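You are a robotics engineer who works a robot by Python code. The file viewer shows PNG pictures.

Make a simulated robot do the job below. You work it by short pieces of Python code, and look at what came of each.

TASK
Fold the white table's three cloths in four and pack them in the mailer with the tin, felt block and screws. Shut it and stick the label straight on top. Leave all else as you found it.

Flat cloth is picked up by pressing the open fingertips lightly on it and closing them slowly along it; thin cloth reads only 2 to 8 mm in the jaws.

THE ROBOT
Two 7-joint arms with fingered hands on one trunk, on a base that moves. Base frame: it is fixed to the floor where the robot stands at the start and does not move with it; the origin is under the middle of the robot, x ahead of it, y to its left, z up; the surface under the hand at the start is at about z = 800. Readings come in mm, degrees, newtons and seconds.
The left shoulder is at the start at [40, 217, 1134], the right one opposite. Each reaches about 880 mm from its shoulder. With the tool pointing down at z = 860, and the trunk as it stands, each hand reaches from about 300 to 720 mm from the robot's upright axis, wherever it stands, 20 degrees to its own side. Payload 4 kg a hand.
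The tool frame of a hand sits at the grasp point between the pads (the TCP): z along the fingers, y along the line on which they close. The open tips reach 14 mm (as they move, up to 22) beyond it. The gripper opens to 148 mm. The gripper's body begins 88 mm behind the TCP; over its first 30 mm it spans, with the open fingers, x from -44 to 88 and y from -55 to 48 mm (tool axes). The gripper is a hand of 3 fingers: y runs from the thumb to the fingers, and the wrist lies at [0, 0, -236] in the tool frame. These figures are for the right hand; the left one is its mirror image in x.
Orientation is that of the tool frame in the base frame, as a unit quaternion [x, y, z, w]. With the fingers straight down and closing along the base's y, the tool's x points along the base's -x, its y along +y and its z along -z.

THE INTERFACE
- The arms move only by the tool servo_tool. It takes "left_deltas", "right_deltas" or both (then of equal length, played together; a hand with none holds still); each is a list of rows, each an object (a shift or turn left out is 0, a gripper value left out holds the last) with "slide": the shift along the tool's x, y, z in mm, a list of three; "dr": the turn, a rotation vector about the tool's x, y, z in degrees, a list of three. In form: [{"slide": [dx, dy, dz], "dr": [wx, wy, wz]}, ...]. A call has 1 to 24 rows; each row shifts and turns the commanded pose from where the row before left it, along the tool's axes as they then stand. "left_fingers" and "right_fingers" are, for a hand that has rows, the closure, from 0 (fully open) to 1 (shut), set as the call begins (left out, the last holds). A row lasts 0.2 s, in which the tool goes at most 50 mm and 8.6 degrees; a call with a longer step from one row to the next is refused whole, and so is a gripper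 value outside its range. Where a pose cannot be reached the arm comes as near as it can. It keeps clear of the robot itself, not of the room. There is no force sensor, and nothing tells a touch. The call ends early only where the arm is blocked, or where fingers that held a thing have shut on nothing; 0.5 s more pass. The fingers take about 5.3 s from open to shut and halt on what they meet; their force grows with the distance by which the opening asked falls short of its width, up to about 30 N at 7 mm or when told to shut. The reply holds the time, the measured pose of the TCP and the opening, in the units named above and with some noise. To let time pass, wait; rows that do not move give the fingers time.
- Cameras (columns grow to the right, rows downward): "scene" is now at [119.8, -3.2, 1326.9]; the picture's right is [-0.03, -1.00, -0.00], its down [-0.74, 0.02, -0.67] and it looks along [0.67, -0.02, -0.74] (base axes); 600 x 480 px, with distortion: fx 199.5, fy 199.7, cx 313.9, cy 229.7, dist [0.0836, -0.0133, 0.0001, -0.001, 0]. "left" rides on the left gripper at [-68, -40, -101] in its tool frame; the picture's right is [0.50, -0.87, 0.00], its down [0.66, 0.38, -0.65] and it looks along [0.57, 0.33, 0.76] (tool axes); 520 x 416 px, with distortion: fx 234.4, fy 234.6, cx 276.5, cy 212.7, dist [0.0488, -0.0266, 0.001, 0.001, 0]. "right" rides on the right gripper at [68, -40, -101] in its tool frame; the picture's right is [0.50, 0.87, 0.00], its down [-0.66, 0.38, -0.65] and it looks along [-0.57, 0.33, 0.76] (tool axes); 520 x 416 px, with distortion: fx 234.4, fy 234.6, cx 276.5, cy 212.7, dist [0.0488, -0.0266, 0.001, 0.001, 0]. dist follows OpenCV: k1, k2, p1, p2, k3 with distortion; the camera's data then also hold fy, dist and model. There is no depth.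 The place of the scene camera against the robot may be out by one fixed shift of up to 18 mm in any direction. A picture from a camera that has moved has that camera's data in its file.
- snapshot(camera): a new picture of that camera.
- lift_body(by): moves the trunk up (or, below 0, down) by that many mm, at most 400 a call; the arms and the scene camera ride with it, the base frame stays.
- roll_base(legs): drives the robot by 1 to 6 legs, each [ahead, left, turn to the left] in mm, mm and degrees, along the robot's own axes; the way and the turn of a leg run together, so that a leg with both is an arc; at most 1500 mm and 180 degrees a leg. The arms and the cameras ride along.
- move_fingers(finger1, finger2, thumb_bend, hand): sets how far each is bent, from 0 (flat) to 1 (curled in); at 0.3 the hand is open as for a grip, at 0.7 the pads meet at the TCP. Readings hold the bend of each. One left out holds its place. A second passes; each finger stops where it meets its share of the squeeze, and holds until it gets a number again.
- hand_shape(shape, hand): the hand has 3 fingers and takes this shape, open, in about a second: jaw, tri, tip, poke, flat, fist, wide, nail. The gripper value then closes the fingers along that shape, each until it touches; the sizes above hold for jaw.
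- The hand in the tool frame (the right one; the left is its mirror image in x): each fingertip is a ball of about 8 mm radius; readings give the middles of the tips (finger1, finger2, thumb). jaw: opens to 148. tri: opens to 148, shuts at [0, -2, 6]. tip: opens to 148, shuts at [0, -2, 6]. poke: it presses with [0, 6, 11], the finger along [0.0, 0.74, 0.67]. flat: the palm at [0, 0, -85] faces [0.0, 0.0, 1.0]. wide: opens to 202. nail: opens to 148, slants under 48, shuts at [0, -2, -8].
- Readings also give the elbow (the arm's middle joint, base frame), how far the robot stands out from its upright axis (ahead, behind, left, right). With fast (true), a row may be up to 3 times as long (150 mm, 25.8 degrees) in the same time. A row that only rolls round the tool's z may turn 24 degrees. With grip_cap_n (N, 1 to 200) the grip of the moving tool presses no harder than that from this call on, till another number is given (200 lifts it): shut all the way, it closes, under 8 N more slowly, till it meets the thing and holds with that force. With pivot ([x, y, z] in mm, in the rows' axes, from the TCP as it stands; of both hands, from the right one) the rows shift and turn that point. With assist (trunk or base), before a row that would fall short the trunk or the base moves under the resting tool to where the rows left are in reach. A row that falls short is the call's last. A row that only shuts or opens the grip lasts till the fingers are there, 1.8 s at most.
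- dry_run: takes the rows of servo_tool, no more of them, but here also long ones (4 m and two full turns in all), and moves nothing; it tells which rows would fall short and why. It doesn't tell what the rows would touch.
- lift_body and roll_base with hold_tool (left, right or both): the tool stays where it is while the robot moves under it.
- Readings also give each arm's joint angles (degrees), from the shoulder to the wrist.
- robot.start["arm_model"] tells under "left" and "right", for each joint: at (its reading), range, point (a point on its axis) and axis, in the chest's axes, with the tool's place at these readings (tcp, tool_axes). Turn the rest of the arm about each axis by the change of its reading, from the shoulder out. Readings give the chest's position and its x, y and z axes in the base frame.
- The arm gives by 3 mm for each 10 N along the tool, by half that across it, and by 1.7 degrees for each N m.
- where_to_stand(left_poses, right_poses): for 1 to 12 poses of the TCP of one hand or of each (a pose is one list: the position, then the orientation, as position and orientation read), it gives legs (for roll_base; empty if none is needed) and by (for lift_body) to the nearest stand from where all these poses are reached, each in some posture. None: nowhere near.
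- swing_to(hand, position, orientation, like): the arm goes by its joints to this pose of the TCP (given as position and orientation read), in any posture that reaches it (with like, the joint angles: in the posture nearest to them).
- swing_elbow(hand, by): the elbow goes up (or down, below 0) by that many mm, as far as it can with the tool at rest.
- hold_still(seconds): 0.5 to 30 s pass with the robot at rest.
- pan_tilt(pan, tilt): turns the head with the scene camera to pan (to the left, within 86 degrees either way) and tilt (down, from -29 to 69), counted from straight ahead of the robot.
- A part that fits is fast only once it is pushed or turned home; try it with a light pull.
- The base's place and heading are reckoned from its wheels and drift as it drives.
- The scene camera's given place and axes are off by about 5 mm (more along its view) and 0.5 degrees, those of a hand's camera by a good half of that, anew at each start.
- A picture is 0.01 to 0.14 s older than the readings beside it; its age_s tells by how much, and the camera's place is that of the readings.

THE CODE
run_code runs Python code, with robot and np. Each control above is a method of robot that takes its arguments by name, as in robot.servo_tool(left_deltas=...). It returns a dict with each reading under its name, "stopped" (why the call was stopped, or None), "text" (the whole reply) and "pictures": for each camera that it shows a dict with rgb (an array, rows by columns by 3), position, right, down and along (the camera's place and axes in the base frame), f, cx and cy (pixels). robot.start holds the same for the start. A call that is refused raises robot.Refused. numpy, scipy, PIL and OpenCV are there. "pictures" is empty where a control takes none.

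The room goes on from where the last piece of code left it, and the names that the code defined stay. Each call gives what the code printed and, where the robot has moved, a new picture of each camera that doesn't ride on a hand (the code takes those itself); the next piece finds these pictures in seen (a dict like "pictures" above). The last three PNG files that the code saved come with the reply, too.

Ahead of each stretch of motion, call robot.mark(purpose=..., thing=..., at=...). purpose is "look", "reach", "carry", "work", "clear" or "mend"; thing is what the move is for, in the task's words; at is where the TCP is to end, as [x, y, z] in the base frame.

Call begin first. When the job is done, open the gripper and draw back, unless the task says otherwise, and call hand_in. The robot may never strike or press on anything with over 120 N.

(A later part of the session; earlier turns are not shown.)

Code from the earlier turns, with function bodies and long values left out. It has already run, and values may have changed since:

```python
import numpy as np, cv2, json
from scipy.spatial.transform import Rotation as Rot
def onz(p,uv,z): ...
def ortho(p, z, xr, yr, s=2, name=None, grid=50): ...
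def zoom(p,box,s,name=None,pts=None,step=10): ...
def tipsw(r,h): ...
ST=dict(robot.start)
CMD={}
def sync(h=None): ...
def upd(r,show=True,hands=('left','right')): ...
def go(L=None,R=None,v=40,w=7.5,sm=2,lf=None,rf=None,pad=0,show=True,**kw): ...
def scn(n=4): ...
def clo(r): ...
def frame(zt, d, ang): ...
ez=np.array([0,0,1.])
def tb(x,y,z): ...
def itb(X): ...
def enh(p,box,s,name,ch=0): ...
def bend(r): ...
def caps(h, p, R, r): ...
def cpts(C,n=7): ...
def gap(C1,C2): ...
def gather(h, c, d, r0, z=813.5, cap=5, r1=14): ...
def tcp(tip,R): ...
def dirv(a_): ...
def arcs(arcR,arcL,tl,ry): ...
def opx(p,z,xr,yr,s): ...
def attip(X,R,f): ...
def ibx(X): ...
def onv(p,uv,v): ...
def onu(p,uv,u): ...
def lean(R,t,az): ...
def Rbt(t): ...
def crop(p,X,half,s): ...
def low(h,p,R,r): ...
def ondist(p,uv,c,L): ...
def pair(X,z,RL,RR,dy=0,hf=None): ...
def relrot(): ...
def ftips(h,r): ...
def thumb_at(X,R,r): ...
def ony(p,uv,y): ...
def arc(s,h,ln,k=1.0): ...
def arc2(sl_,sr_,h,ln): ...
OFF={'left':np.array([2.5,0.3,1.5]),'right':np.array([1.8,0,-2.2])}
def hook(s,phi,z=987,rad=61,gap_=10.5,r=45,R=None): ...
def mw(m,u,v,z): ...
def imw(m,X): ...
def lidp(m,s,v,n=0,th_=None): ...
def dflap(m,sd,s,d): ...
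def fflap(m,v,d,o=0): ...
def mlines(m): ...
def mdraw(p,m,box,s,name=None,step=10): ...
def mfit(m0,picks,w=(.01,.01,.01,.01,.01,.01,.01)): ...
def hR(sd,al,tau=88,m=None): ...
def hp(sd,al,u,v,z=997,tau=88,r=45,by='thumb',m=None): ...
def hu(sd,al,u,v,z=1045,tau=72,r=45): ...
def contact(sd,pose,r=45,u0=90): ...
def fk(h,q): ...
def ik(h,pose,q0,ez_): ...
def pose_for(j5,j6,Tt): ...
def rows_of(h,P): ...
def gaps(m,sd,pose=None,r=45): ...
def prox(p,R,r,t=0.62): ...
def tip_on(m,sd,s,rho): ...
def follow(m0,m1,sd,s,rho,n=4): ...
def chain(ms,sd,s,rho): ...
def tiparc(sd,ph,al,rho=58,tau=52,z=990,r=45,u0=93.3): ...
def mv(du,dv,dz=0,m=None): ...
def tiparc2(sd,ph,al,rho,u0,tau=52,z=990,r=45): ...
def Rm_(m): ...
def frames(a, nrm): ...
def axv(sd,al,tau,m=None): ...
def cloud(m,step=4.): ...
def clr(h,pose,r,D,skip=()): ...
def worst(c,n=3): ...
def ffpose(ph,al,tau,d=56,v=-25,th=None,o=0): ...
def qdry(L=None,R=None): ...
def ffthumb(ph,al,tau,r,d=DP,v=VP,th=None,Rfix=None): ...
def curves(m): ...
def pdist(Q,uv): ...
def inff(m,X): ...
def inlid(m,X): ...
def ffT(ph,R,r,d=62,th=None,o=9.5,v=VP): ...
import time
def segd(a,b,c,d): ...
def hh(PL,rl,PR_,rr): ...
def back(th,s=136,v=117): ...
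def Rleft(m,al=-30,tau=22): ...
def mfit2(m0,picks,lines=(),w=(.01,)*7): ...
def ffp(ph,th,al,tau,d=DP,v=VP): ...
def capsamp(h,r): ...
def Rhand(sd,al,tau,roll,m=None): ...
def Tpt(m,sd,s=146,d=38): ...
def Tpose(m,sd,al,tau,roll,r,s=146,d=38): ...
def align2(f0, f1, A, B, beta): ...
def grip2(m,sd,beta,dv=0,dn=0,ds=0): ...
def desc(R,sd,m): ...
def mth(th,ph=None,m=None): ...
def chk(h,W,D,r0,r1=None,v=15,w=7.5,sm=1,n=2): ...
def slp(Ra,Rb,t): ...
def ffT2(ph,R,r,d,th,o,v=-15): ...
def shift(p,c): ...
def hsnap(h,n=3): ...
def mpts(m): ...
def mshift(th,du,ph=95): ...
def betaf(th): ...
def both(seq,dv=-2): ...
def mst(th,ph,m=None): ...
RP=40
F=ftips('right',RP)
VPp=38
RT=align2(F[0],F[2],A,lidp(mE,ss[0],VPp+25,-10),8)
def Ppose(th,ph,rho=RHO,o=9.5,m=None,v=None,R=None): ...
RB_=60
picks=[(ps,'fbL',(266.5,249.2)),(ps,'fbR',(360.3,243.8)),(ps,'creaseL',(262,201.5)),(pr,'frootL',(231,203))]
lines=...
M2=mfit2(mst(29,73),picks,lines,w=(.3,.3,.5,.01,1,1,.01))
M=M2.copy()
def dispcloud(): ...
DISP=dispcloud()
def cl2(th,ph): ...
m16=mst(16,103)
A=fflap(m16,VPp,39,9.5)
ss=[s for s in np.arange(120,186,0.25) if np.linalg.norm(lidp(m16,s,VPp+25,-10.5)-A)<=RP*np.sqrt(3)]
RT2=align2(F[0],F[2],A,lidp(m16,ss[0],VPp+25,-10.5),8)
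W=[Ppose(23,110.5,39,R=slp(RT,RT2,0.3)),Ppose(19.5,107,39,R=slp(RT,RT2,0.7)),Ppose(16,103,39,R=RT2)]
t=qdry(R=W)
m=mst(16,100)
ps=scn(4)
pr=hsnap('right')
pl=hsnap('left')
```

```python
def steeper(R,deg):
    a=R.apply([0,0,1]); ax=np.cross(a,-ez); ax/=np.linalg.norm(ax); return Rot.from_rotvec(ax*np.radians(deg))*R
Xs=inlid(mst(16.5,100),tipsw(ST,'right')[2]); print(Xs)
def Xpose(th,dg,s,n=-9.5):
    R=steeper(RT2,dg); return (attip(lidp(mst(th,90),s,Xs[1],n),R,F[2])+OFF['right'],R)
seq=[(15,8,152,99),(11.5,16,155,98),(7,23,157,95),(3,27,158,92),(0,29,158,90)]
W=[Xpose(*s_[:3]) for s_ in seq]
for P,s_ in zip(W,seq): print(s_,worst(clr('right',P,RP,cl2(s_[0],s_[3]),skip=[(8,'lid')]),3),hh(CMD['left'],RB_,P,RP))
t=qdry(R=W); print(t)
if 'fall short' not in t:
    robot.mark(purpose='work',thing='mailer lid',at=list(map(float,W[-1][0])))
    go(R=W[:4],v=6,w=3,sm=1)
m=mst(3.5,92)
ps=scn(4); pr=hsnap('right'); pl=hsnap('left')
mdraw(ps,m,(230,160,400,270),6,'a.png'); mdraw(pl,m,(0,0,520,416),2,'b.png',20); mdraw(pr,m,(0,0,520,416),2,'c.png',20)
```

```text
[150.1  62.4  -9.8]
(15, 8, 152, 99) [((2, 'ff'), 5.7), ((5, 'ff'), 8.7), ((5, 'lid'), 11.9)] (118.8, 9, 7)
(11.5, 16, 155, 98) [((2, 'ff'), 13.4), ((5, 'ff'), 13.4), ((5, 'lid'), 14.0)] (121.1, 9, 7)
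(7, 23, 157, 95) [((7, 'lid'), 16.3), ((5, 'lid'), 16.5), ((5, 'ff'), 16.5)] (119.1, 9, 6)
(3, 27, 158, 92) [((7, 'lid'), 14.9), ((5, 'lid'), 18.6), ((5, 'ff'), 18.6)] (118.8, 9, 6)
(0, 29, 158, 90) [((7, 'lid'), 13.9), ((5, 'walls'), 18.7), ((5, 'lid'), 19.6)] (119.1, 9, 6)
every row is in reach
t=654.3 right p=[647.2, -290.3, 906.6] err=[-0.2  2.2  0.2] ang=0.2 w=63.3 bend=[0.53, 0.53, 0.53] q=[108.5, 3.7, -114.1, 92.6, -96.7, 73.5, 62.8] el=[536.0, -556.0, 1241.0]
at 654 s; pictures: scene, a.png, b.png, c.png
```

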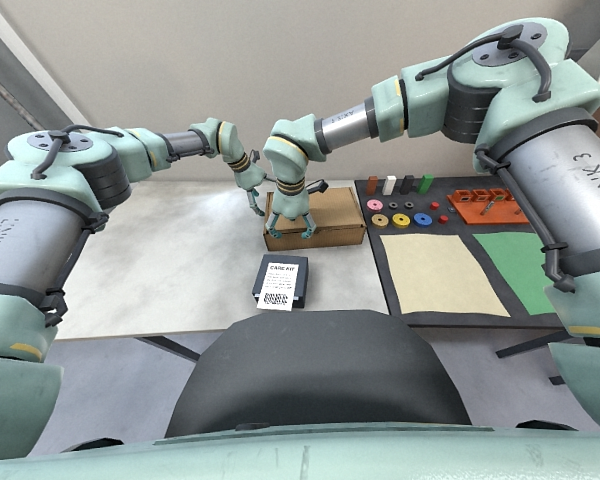

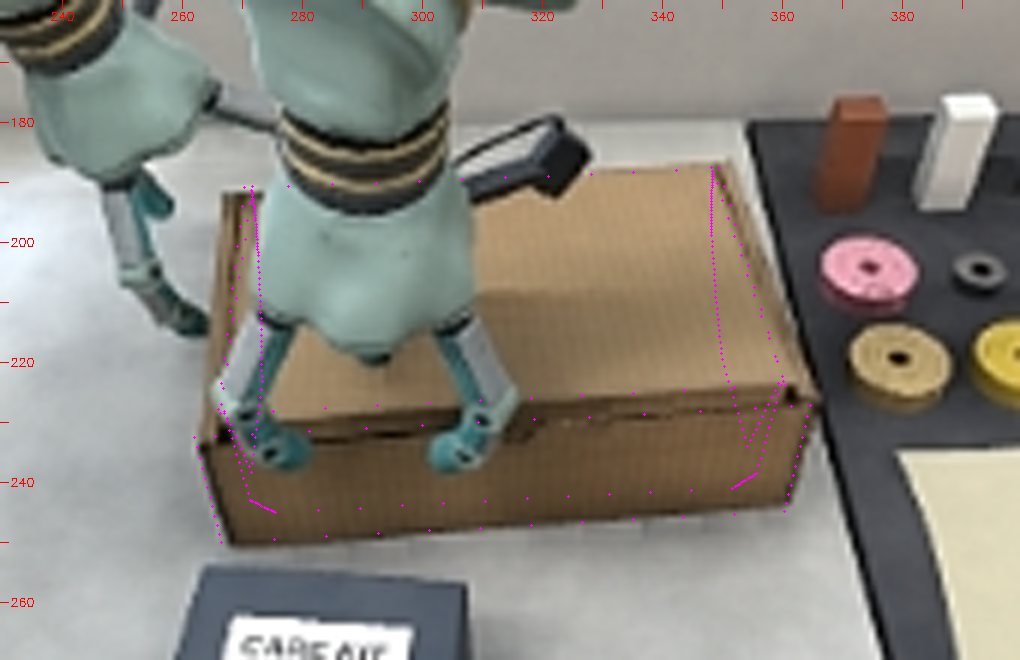

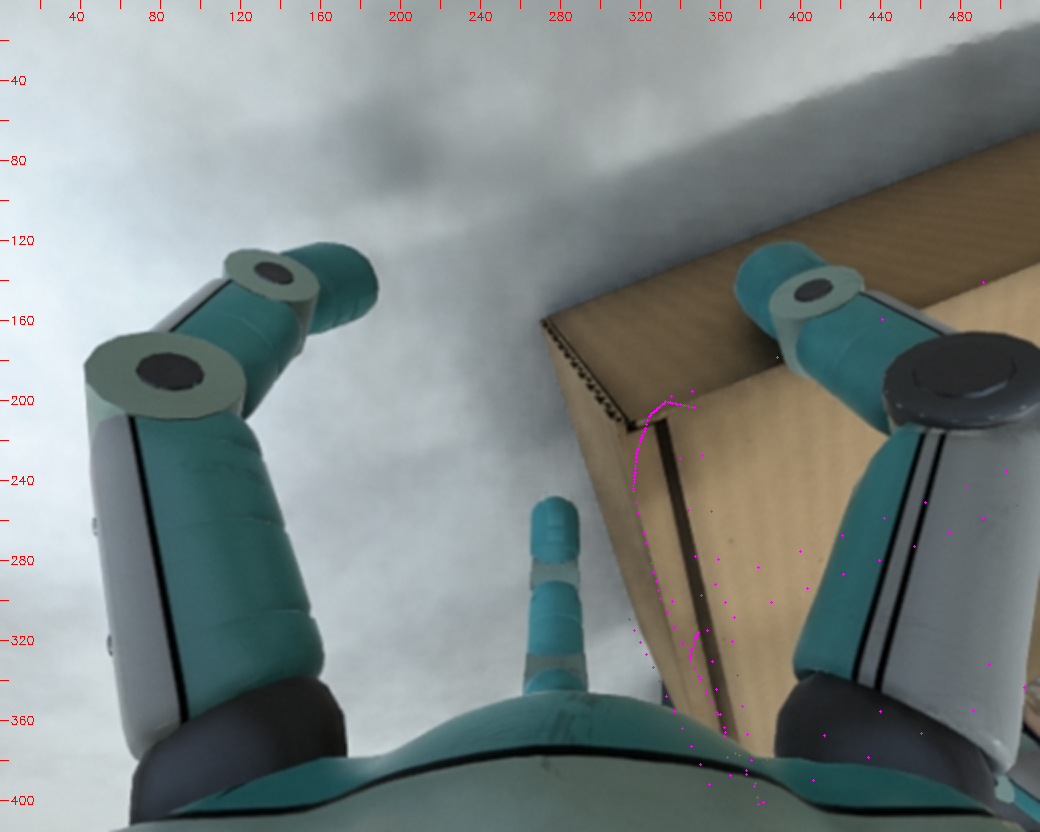

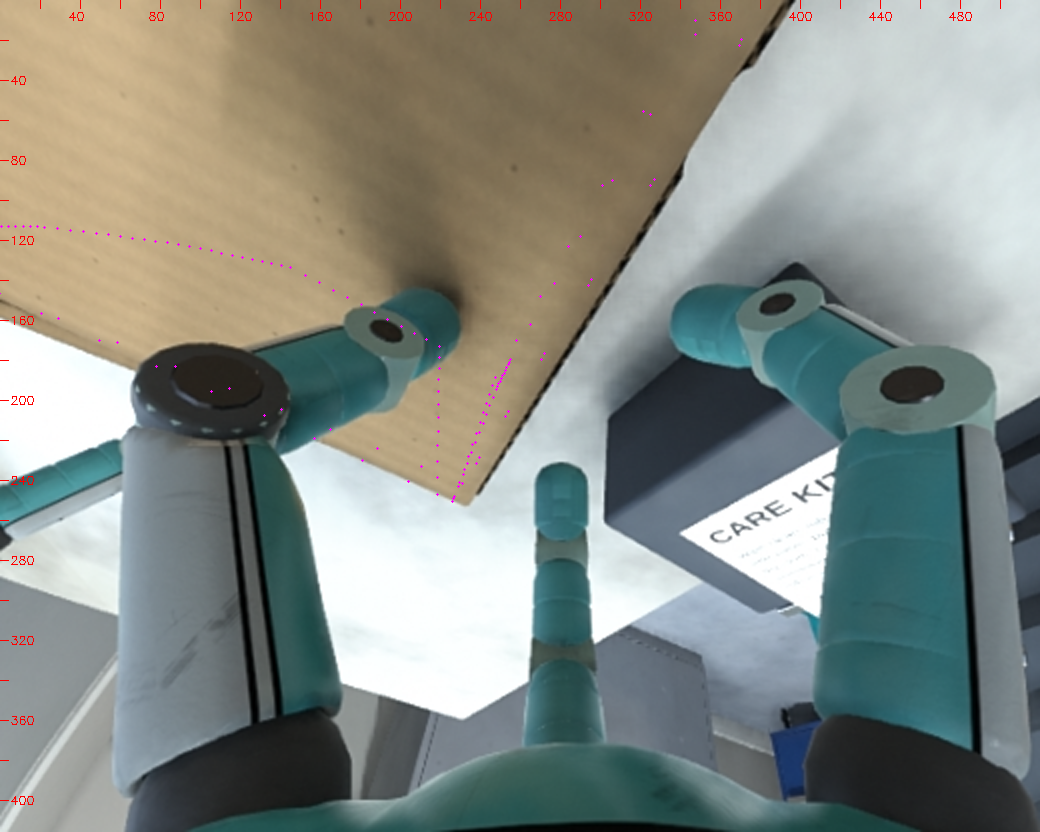

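```python
go(R=[Xpose(0.5,29,158),Xpose(-0.7,29,158)],v=3,sm=1)
m=mst(0,90)
ps=scn(4); pr=hsnap('right'); pl=hsnap('left')
print(imw(M,tipsw(ST,'right')[2]))
zoom(ps,(230,160,400,270),6,'a.png'); zoom(pl,(200,100,520,416),3,'b.png',step=20); zoom(pr,(0,0,520,416),2,'c.png',step=20)
```

```text
t=655.9 right p=[646.8, -290.3, 896.8] err=[ 0.1  2.1 -0.5] ang=0.4 w=64.8 bend=[0.53, 0.53, 0.52] q=[107.5, 2.6, -114.8, 90.8, -96.1, 74.4, 61.3] el=[538.0, -549.0, 1235.0]
[-65.1  61.5 894.6]
at 656 s; pictures: scene, a.png, b.png, c.png
```

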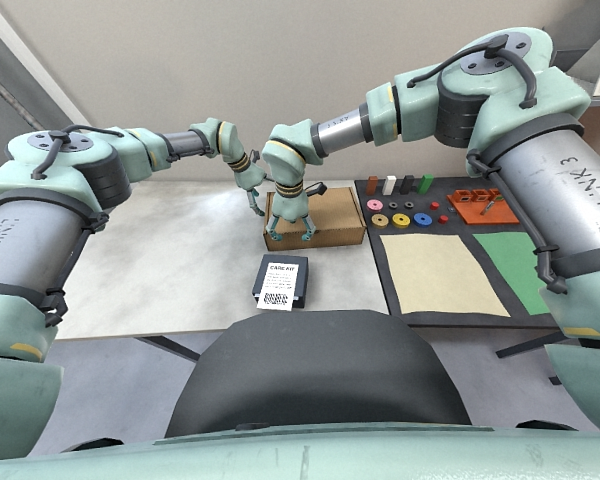

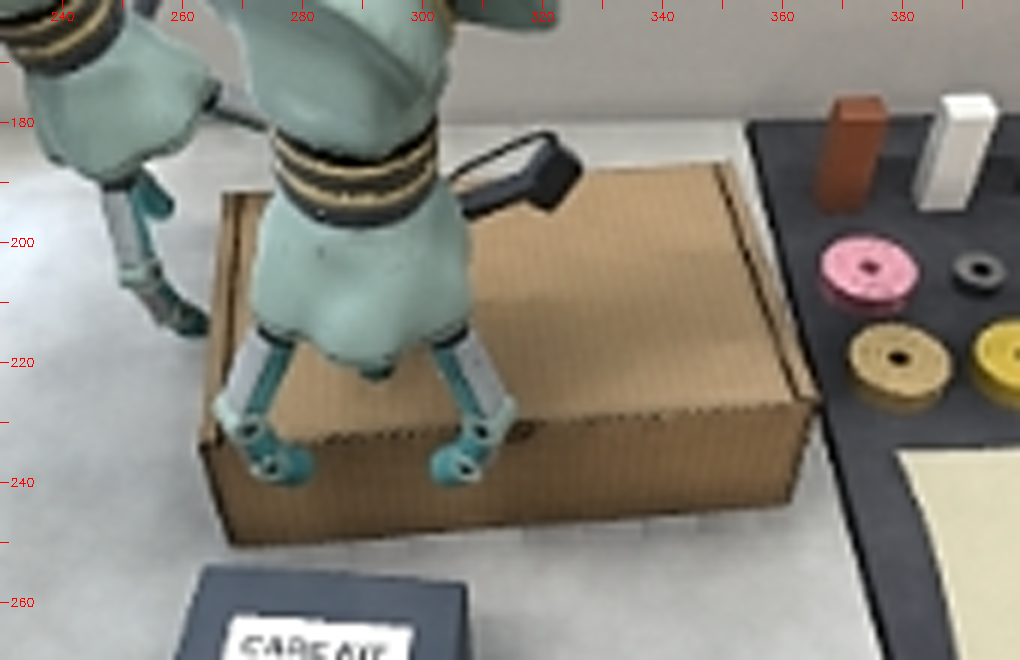

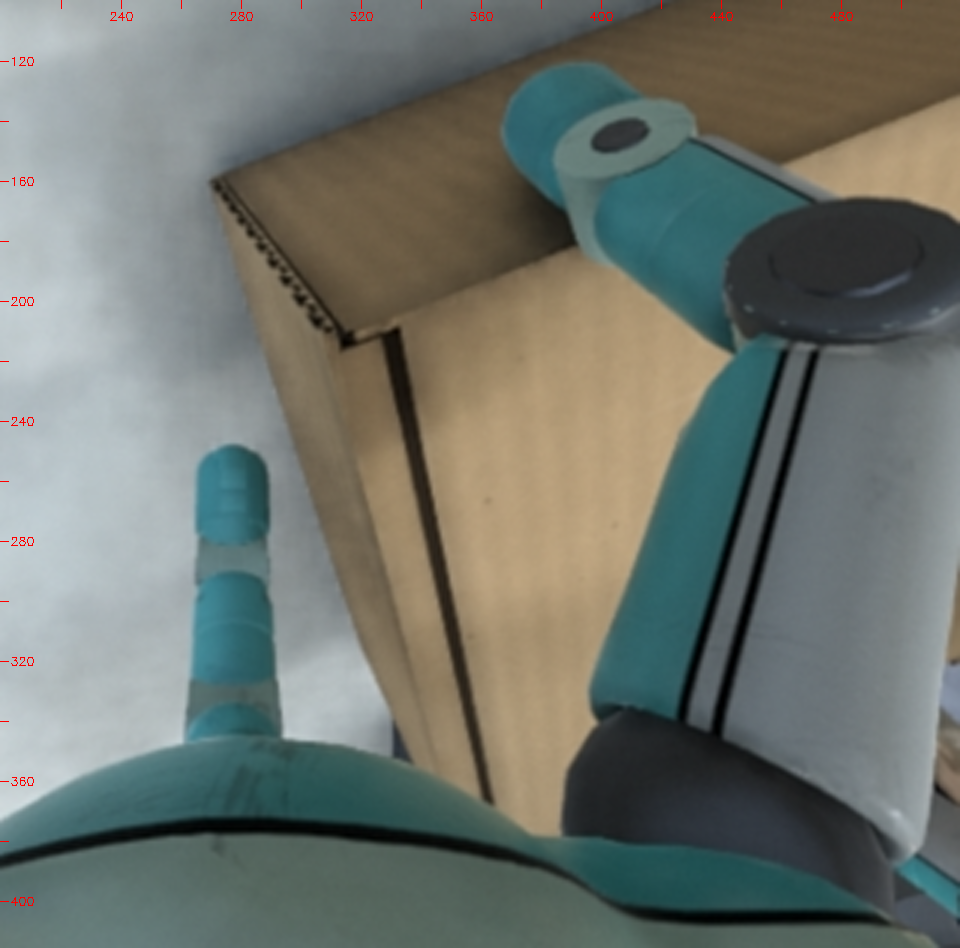

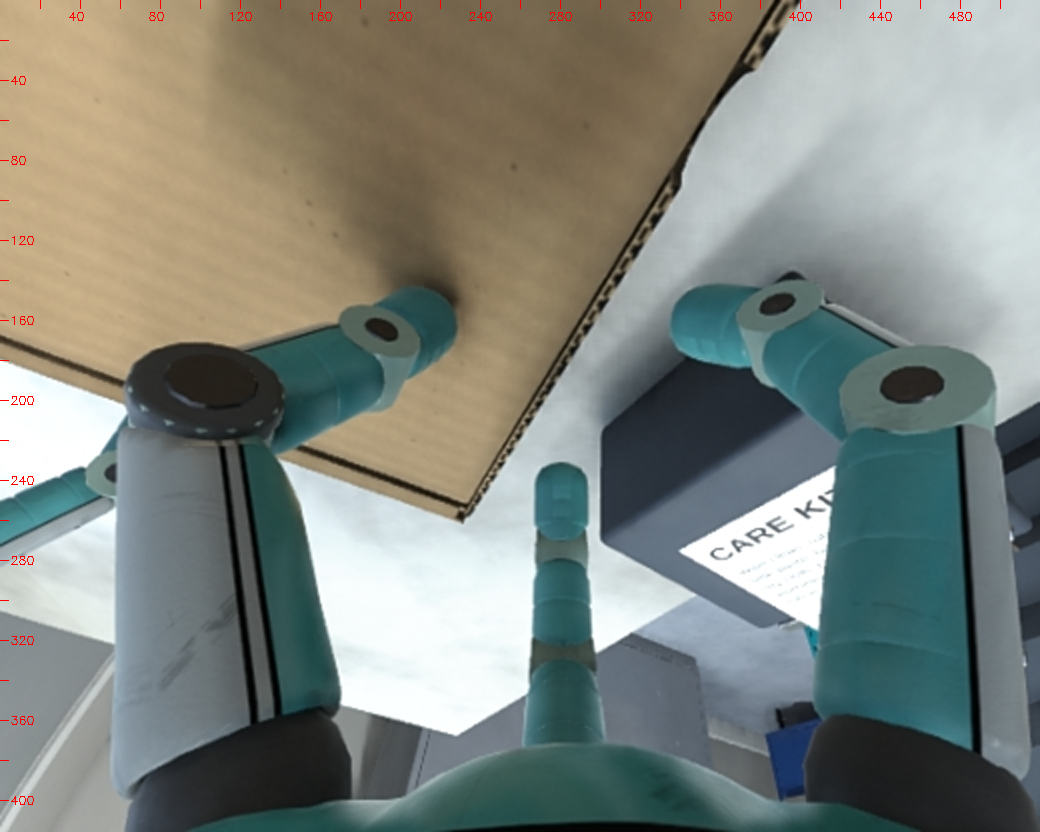

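```python
robot.mark(purpose='clear',thing='mailer lid',at=list(map(float,CMD['right'][0]+[0,0,15])))
go(R=[(CMD['right'][0]+[0,0,15],CMD['right'][1])],v=6)
time.sleep(1.5)
ps=scn(4); pr=hsnap('right'); pl=hsnap('left')
zoom(ps,(230,160,400,270),6,'a.png'); zoom(pl,(200,100,520,416),3,'b.png',step=20); zoom(pr,(0,0,520,416),2,'c.png',step=20)
```

```text
t=657.2 right p=[646.0, -289.8, 911.5] err=[-0.7  2.6 -0.8] ang=0.4 w=63.3 bend=[0.53, 0.53, 0.53] q=[108.9, 2.9, -114.0, 90.9, -95.1, 75.6, 60.4] el=[535.0, -551.0, 1244.0]
at 657 s; pictures: scene, a.png, b.png, c.png
```

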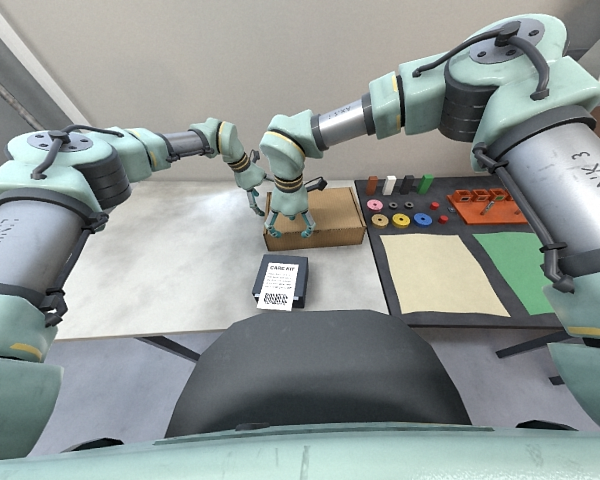

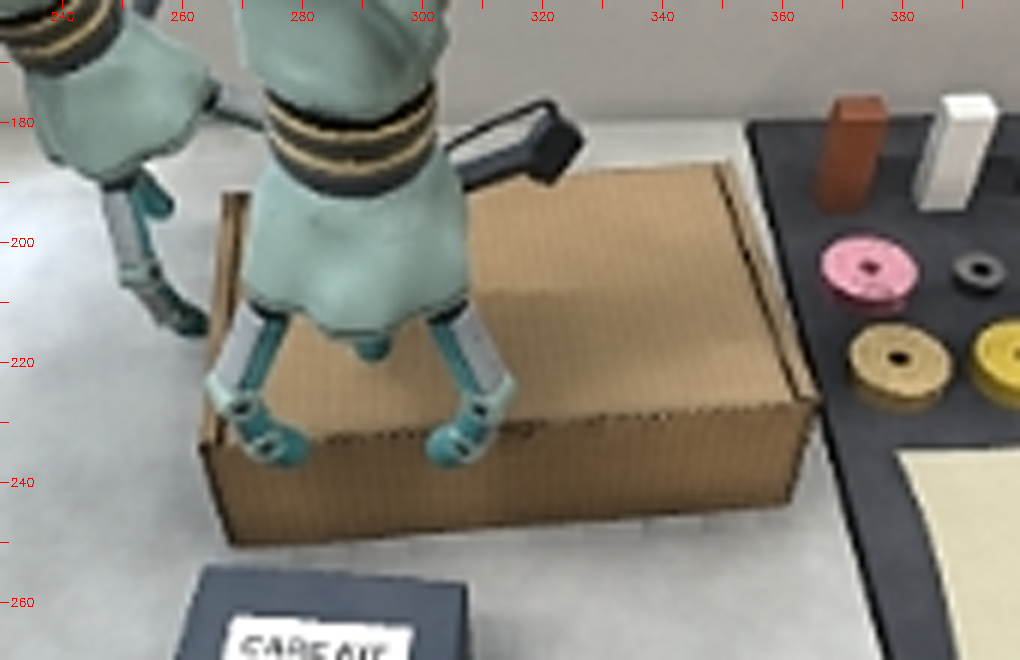

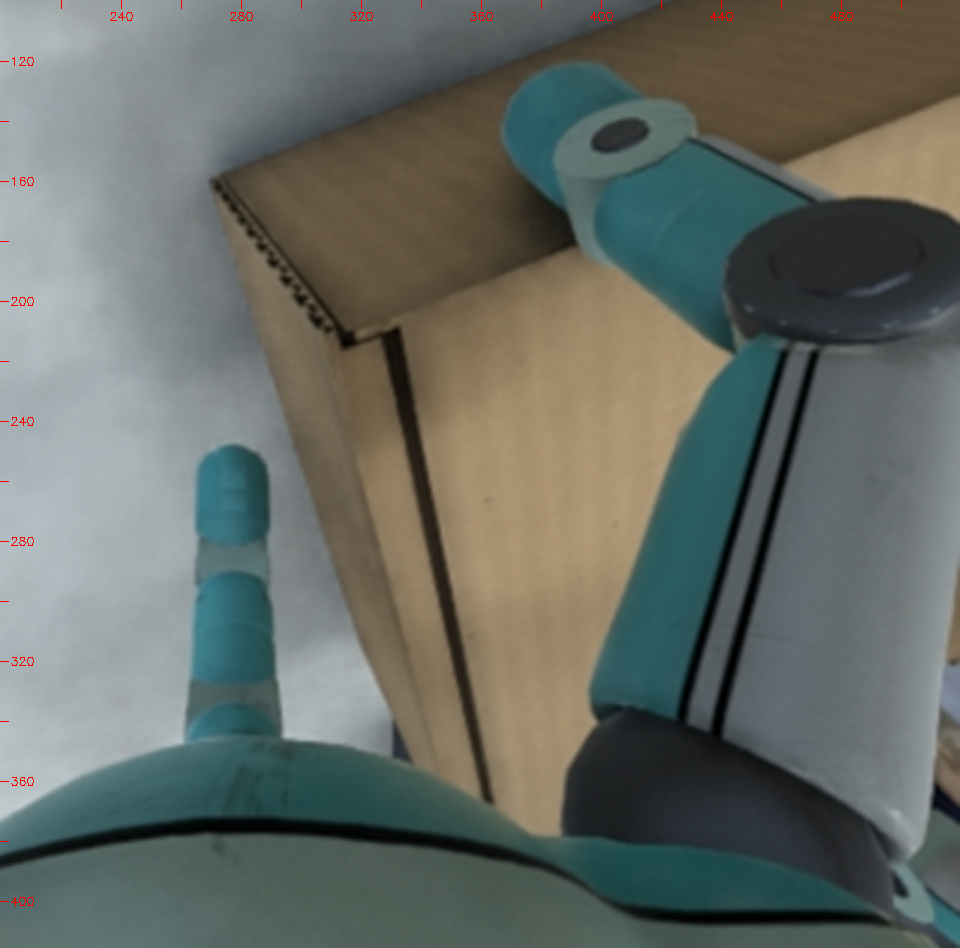

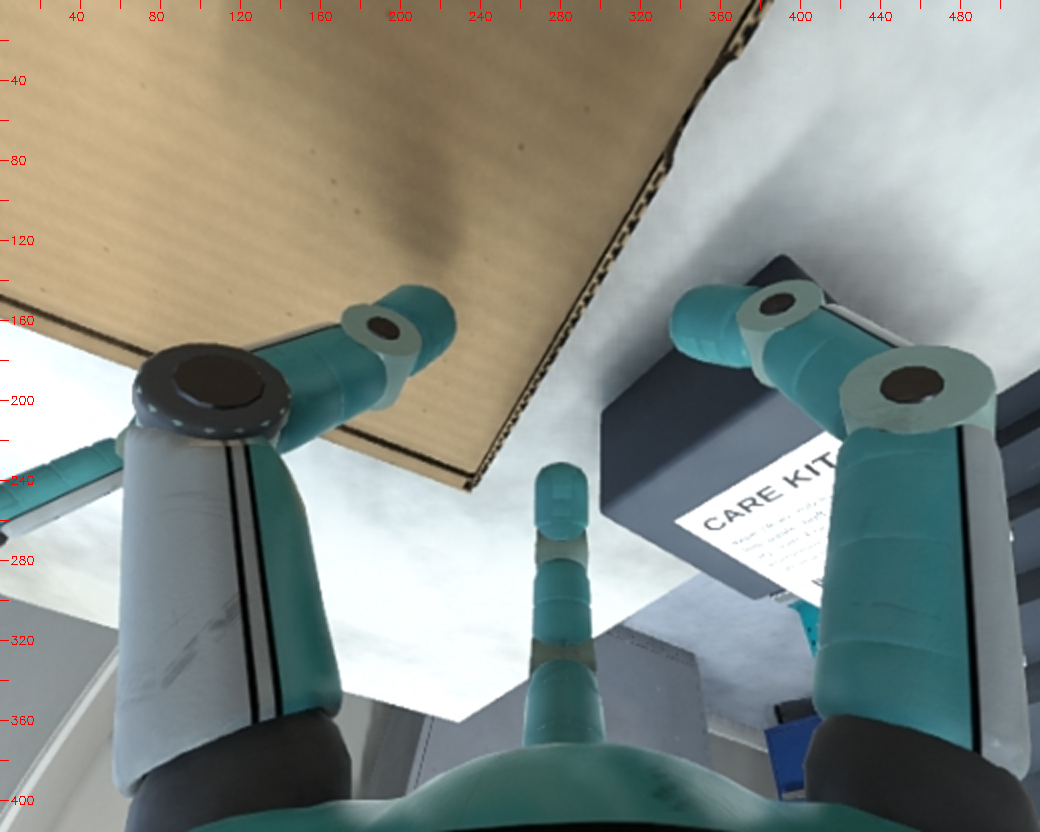

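```python
ps=scn(8)
zoom(ps,(240,245,320,320),11,'a.png')
ortho(ps,880,(400,620),(-360,-160),4,'b.png',grid=20)
for nm,uv in (('farL',(267.6,262.5)),('farR',(298,264.3)),('nearL',(256.8,308.5)),('nearR',(291,311))): print(nm,onz(ps,[uv],880).round(1))
```

```text
farL [[ 557.1 -227.6  880. ]]
farR [[ 544.5 -303.9  880. ]]
nearL [[ 444.3 -213.1  880. ]]
nearR [[ 431.7 -285.4  880. ]]
at 657 s; pictures: a.png, b.png
```

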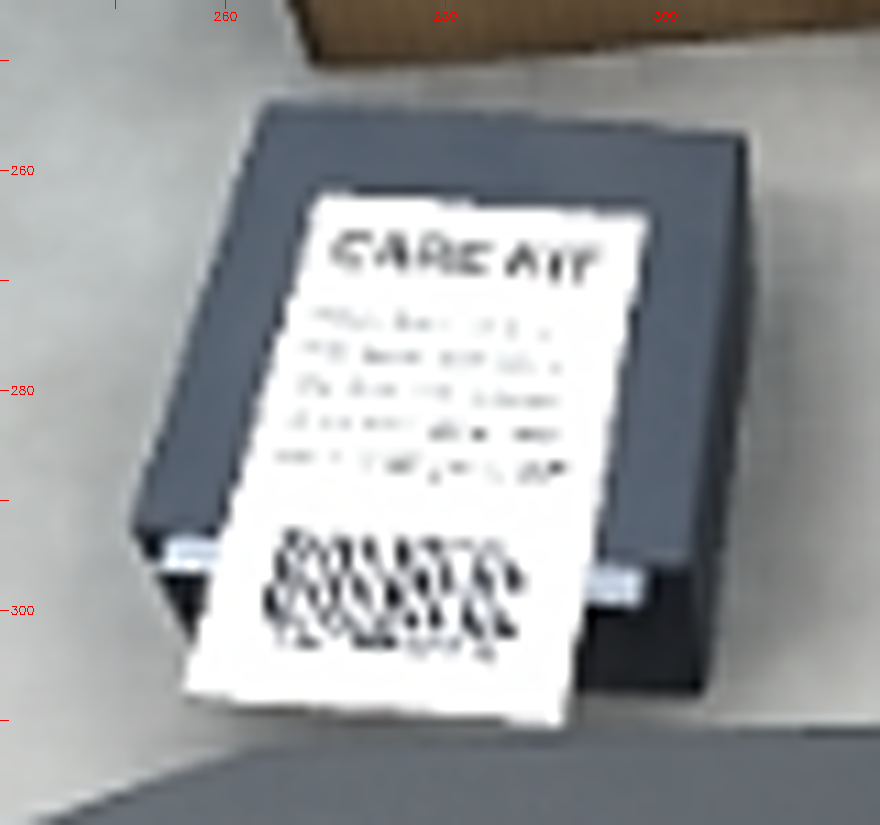

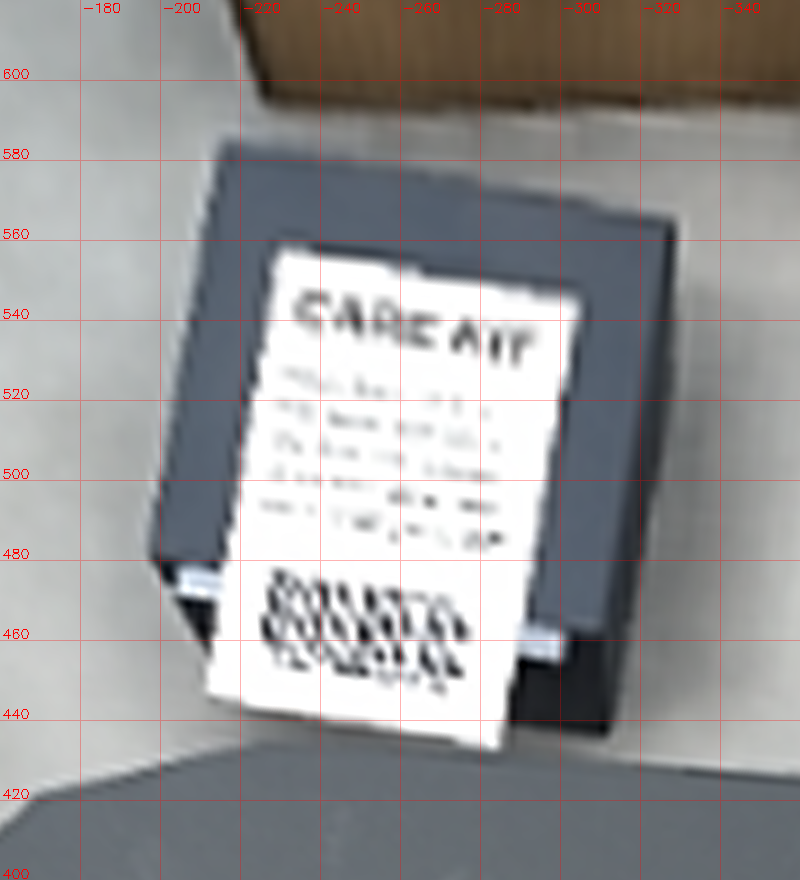

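```python
M=mst(0,90); M[:3]=[748,-357,-0.3]
def Rlab(yaw,sig,al,sd=1):
    e=np.array([np.cos(np.radians(yaw)),np.sin(np.radians(yaw)),0]); lat=np.cross(ez,e); s_=np.radians(sig)
    f=e*np.cos(s_)-ez*np.sin(s_); nrm=e*np.sin(s_)+ez*np.cos(s_); a=np.radians(al*sd)
    return frames(f*np.cos(a)+lat*np.sin(a),nrm)
hd=np.radians(-3.2); fw=np.array([np.cos(hd),np.sin(hd),0]); lf_=np.array([-np.sin(hd),np.cos(hd),0])
Pt=np.array([451,-251,886.]); Pl=mw(M,-44,0,910)
for back_,side in ((100,0),(130,0),(160,0),(130,-60),(130,60)):
  sh=fw*back_-lf_*side
  for sig,al in ((30,-20),(30,-35),(40,-25)):
    o=[]
    for X,yaw in ((Pt-np.array([25,0,0]),-9),(Pl,-0.3)):
        R=Rlab(yaw,sig,al); q,e,el=ik('left',(attip(X,R,[0,-2,6])+sh,R),[90,55,-95,125,-140,50,60],1150); o.append((q.round(0).astype(int).tolist(),round(float(e),1)))
    R=Rlab(-9,sig,al); wpos=Pt-[25,0,0]+R.apply([0,0,-242])+sh-np.array([159.5,-320.5,0])
    print(back_,side,sig,al,o,(int(wpos@fw),int(wpos@lf_),int(wpos[2])))
```

```text
100 0 30 -20 [([97, 1, -168, 159, -268, 157, 90], 0.0), ([95, 19, -119, 105, -184, 67, 99], 0.0)] (174, 186, 999)
100 0 30 -35 [([98, 33, -162, 153, -250, 94, 109], 0.0), ([95, 25, -123, 102, -193, 42, 117], 0.0)] (205, 239, 985)
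100 0 40 -25 [([97, 33, -144, 158, -222, 98, 101], 0.0), ([94, 23, -113, 101, -165, 53, 91], 0.0)] (205, 202, 1026)
130 0 30 -20 [([97, 20, -153, 155, -241, 122, 97], 0.0), ([95, 18, -119, 98, -180, 60, 99], 0.0)] (204, 186, 999)
130 0 30 -35 [([98, 40, -152, 148, -238, 77, 112], 0.0), ([95, 23, -123, 95, -191, 36, 120], 0.0)] (235, 239, 985)
130 0 40 -25 [([97, 39, -137, 153, -211, 85, 100], 0.0), ([94, 21, -113, 94, -159, 46, 89], 0.0)] (235, 202, 1026)
160 0 30 -20 [([97, 29, -145, 150, -228, 104, 99], 0.0), ([95, 16, -119, 90, -176, 53, 100], 0.0)] (234, 186, 999)
160 0 30 -35 [([98, 44, -146, 143, -230, 66, 115], 0.0), ([95, 21, -124, 87, -191, 29, 125], 0.0)] (265, 239, 985)
160 0 40 -25 [([97, 42, -132, 148, -202, 75, 100], 0.0), ([94, 19, -114, 86, -153, 40, 86], 0.0)] (265, 202, 1026)
130 -60 30 -20 [([98, 41, -156, 155, -240, 100, 98], 0.0), ([95, 27, -119, 102, -182, 56, 99], 0.0)] (204, 246, 999)
130 -60 30 -35 [([102, 59, -154, 146, -236, 54, 116], 0.0), ([95, 31, -124, 97, -195, 30, 122], 0.0)] (235, 299, 985)
130 -60 40 -25 [([100, 57, -140, 152, -206, 66, 97], 0.0), ([94, 30, -113, 97, -158, 42, 86], 0.0)] (235, 262, 1026)
130 60 30 -20 [([96, 7, -145, 151, -233, 130, 97], 0.0), ([94, 9, -119, 91, -177, 62, 100], 0.0)] (204, 126, 999)
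130 60 30 -35 [([97, 23, -149, 148, -236, 94, 110], 0.0), ([95, 15, -123, 91, -188, 39, 119], 0.0)] (235, 179, 985)
130 60 40 -25 [([96, 24, -133, 151, -209, 97, 102], 0.0), ([94, 13, -113, 88, -158, 49, 90], 0.0)] (235, 142, 1026)
at 657 s; pictures: none, as the robot has not moved
```

```python
for h,sd in (('left',1),('right',-1)):
 for back_,down in ((100,0),(140,0),(100,100),(140,100)):
  sh=fw*back_+ez*down
  for sig,al in ((48,-15),(48,-30),(58,-15)):
    o=[]
    for X,yaw in ((Pt-np.array([25,0,0]),-9),(Pl,-0.3)):
        R=Rlab(yaw,sig,al,sd); q,e,el=ik(h,(attip(X,R,[0,-2,6])+sh,R),[90,45,-100,125,-140,60,60],1170); o.append(q.round(0).astype(int).tolist())
    R=Rlab(-9,sig,al,sd); wpos=Pt-[25,0,0]+R.apply([0,0,-131])+fw*back_-np.array([159.5,-320.5,0])
    print(h,back_,down,sig,al,o,(int(wpos@fw),int(wpos@lf_),int(wpos[2])))
```

```text
left 100 0 48 -15 [[99, 26, -131, 159, -198, 106, 100], [97, 17, -111, 96, -149, 64, 79]] (281, 126, 980)
left 100 0 48 -30 [[102, 43, -139, 155, -201, 70, 107], [98, 24, -116, 97, -145, 38, 87]] (293, 157, 970)
left 100 0 58 -15 [[99, 34, -118, 154, -171, 91, 94], [97, 17, -106, 88, -131, 64, 65]] (298, 124, 993)
left 140 0 48 -15 [[99, 33, -126, 152, -187, 92, 96], [97, 15, -112, 86, -141, 56, 75]] (321, 126, 980)
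left 140 0 48 -30 [[102, 46, -133, 147, -190, 59, 105], [98, 21, -117, 86, -133, 30, 79]] (333, 157, 970)
left 140 0 58 -15 [[99, 37, -116, 147, -164, 82, 89], [97, 13, -108, 77, -122, 58, 57]] (338, 124, 993)
left 100 100 48 -15 [[96, 35, -89, 162, -166, 116, 76], [95, 20, -89, 96, -147, 83, 57]] (281, 126, 980)
left 100 100 48 -30 [[99, 53, -100, 160, -159, 74, 82], [96, 28, -94, 98, -133, 56, 60]] (293, 157, 970)
left 100 100 58 -15 [[96, 38, -81, 155, -146, 107, 73], [95, 18, -85, 87, -137, 87, 46]] (298, 124, 993)
left 140 100 48 -15 [[97, 40, -91, 154, -161, 103, 73], [95, 17, -90, 86, -143, 77, 52]] (321, 126, 980)
left 140 100 48 -30 [[100, 54, -101, 151, -153, 66, 78], [96, 24, -95, 87, -125, 52, 52]] (333, 157, 970)
left 140 100 58 -15 [[96, 41, -84, 147, -143, 99, 68], [95, 14, -85, 75, -133, 83, 39]] (338, 124, 993)
right 100 0 48 -15 [[97, -10, -113, 135, -177, 121, 109], [97, 21, -111, 97, -145, 56, 74]] (274, 59, 980)
right 100 0 48 -30 [[98, -2, -122, 143, -192, 108, 118], [98, 26, -116, 95, -134, 29, 75]] (280, 26, 970)
right 100 0 58 -15 [[97, -3, -107, 133, -164, 108, 108], [97, 20, -106, 89, -126, 59, 57]] (292, 57, 993)
right 140 0 48 -15 [[97, -4, -113, 131, -175, 113, 106], [97, 18, -112, 86, -136, 49, 68]] (314, 59, 980)
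right 140 0 48 -30 [[98, 4, -121, 137, -187, 97, 116], [98, 23, -118, 83, -115, 23, 61]] (320, 26, 970)
right 140 0 58 -15 [[97, 1, -107, 128, -161, 101, 104], [97, 16, -108, 77, -116, 54, 48]] (332, 57, 993)
right 100 100 48 -15 [[95, -5, -88, 137, -182, 146, 77], [95, 23, -90, 97, -142, 76, 51]] (274, 59, 980)
right 100 100 48 -30 [[95, 5, -94, 146, -179, 121, 93], [96, 30, -94, 96, -123, 50, 49]] (280, 26, 970)
right 100 100 58 -15 [[95, 0, -83, 134, -163, 132, 82], [95, 21, -85, 87, -131, 82, 39]] (292, 57, 993)
right 140 100 48 -15 [[95, 0, -89, 133, -176, 134, 78], [95, 21, -90, 86, -136, 70, 46]] (314, 59, 980)
right 140 100 48 -30 [[96, 11, -94, 140, -174, 109, 92], [96, 26, -95, 85, -113, 47, 39]] (320, 26, 970)
right 140 100 58 -15 [[95, 4, -84, 128, -160, 123, 80], [95, 17, -85, 75, -127, 79, 32]] (332, 57, 993)
at 657 s; pictures: none, as the robot has not moved
```

```python
def tryst(back_,side,sig,al,down=0):
    sh=fw*back_-lf_*side+ez*down; R=Rlab(-9,sig,al,-1); R2=Rlab(-0.3,sig,al,-1)
    A=attip(Pt-np.array([0,0,12]),R,[0,5,6])+sh
    W=[(CMD['right'][0]+[0,0,70],CMD['right'][1]),(A+[-45,7,50],R),(A+[-35,5,0],R),(A,R),(A+[25,-4,90],R)]
    t=qdry(R=W); W2=W+[(attip(Pl,R2,[0,-2,6])+sh,R2)]; t2=qdry(R=W2)
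    return ('ok' if 'fall short' not in t else t[29:110]), ('lid ok' if t2[:12]=='every row is' else 'lid no')
for back_,side in ((130,0),(160,0),(220,0),(280,0),(160,120),(220,120),(280,120)):
    for sig,al in ((38,-20),(46,-15),(55,-10)):
        print(back_,side,sig,al,tryst(back_,side,sig,al))
```

```text
130 0 38 -20 ("row 2, 3, 4, 5 (row 2: the arm would meet the robot's body; short by 10.0 mm and ", 'lid no')
130 0 46 -15 ('ok', 'lid ok')
130 0 55 -10 ('ok', 'lid ok')
160 0 38 -20 ("row 2, 3, 4, 5 (row 2: the arm would meet the robot's body; short by 6.0 mm and 3", 'lid no')
160 0 46 -15 ('ok', 'lid ok')
160 0 55 -10 ('ok', 'lid ok')
220 0 38 -20 ('row 2, 3, 4, 5 (row 2: joint 5 at its end (1 is at the shoulder); short by 3.0 mm', 'lid no')
220 0 46 -15 ('ok', 'lid ok')
220 0 55 -10 ('ok', 'lid ok')
280 0 38 -20 ("row 3, 4 (row 3: the arm would meet the robot's body; short by 49.0 mm and 2.0 de", 'lid no')
280 0 46 -15 ('ok', 'lid ok')
280 0 55 -10 ('ok', 'lid no')
160 120 38 -20 ('row 2, 3, 4, 5 (row 2: joint 4, 5 at its end (1 is at the shoulder); short by 29.', 'lid no')
160 120 46 -15 ('row 2, 3, 4, 5 (row 2: joint 4 at its end (1 is at the shoulder); short by 14.0 m', 'lid no')
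160 120 55 -10 ('ok', 'lid ok')
220 120 38 -20 ('row 2, 3, 4, 5 (row 2: joint 5 at its end (1 is at the shoulder); short by 20.0 m', 'lid no')
220 120 46 -15 ('row 2, 3, 4 (row 2: joint 5 at its end (1 is at the shoulder); short by 4.0 mm an', 'lid no')
220 120 55 -10 ('ok', 'lid ok')
280 120 38 -20 ('row 2, 3, 4, 5 (row 2: joint 5 at its end (1 is at the shoulder); short by 16.0 m', 'lid no')
280 120 46 -15 ('row 3, 4 (row 3: joint 5 at its end (1 is at the shoulder); short by 37.0 mm and ', 'lid no')
280 120 55 -10 ('ok', 'lid no')
at 657 s; pictures: scene
```

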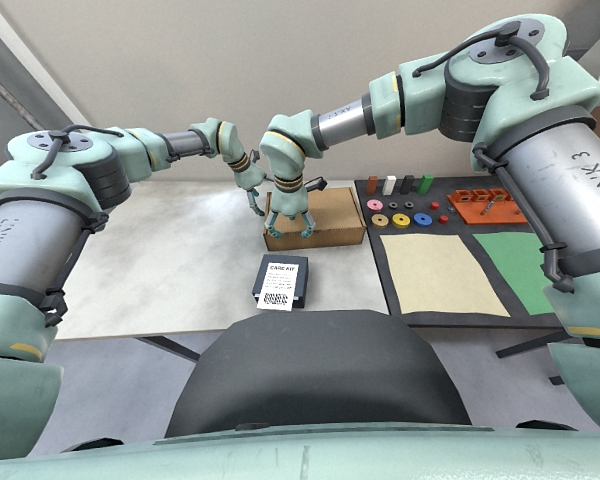

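```python
SIG=47; RLb=Rlab(-9,SIG,-15,-1)
RPr=Rhand(1,-45,38,-25)
p0,R0_=CMD['left']; p1,R1_=CMD['right']
Lc=[(p0+mv(8,2,10),R0_),(p0+mv(8,10,65),slp(R0_,RPr,0.2)),(p0+mv(10,25,125),RPr)]
Rc_=[(p1+[0,0,14],R1_),(p1+[-8,4,45],slp(R1_,RLb,0.35)),(p1+[-45,25,70],RLb)]
chk('left',Lc,cloud(M),RB_); t=qdry(Lc,Rc_); print(t)
if 'fall short' not in t:
    robot.mark(purpose='reach',thing='label',at=[451.,-251.,886.])
    go(L=Lc,R=Rc_,v=25,sm=1)
    r=robot.roll_base(legs=[[-135,0,0]]); upd(r,False); sync()
    print(ST['robot x, y, heading'],ST['left_position'],ST['right_position'],ST['chest position'])
ps=scn(6); pr=hsnap('right'); pl=hsnap('left')
mdraw(ps,M,(230,130,400,300),6,'a.png'); zoom(pl,(0,0,520,416),2,'b.png',step=20); zoom(pr,(0,0,520,416),2,'c.png',step=20)
```

```text
left 13 ['0:8walls 9', '2:2walls 12', '4:2walls 17', '6:2walls 31', '8:2lid 48', '10:2lid 68', '12:2lid 85']
every row is in reach
t=659.9 left p=[851.3, -174.2, 982.1] err=[ 1.  -0.5 -0.7] ang=0.1 w=103.9 bend=[0.42, 0.42, 0.42] q=[101.8, 40.2, -104.7, 79.9, -91.4, 54.4, 15.5] el=[516.0, 89.0, 1191.0]
t=659.9 right p=[601.2, -265.4, 981.5] err=[-0.5  2.  -0.8] ang=0.2 w=63.3 bend=[0.53, 0.53, 0.53] q=[125.2, -4.2, -117.9, 128.5, -146.5, 80.3, 122.1] el=[492.0, -504.0, 1335.0]
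[23.0, -312.0, -3.8] [716.8, -167.1, 981.3] [467.1, -258.0, 981.1] [29.1, -310.9, 1137.0]
at 662 s; pictures: scene, a.png, b.png, c.png
```

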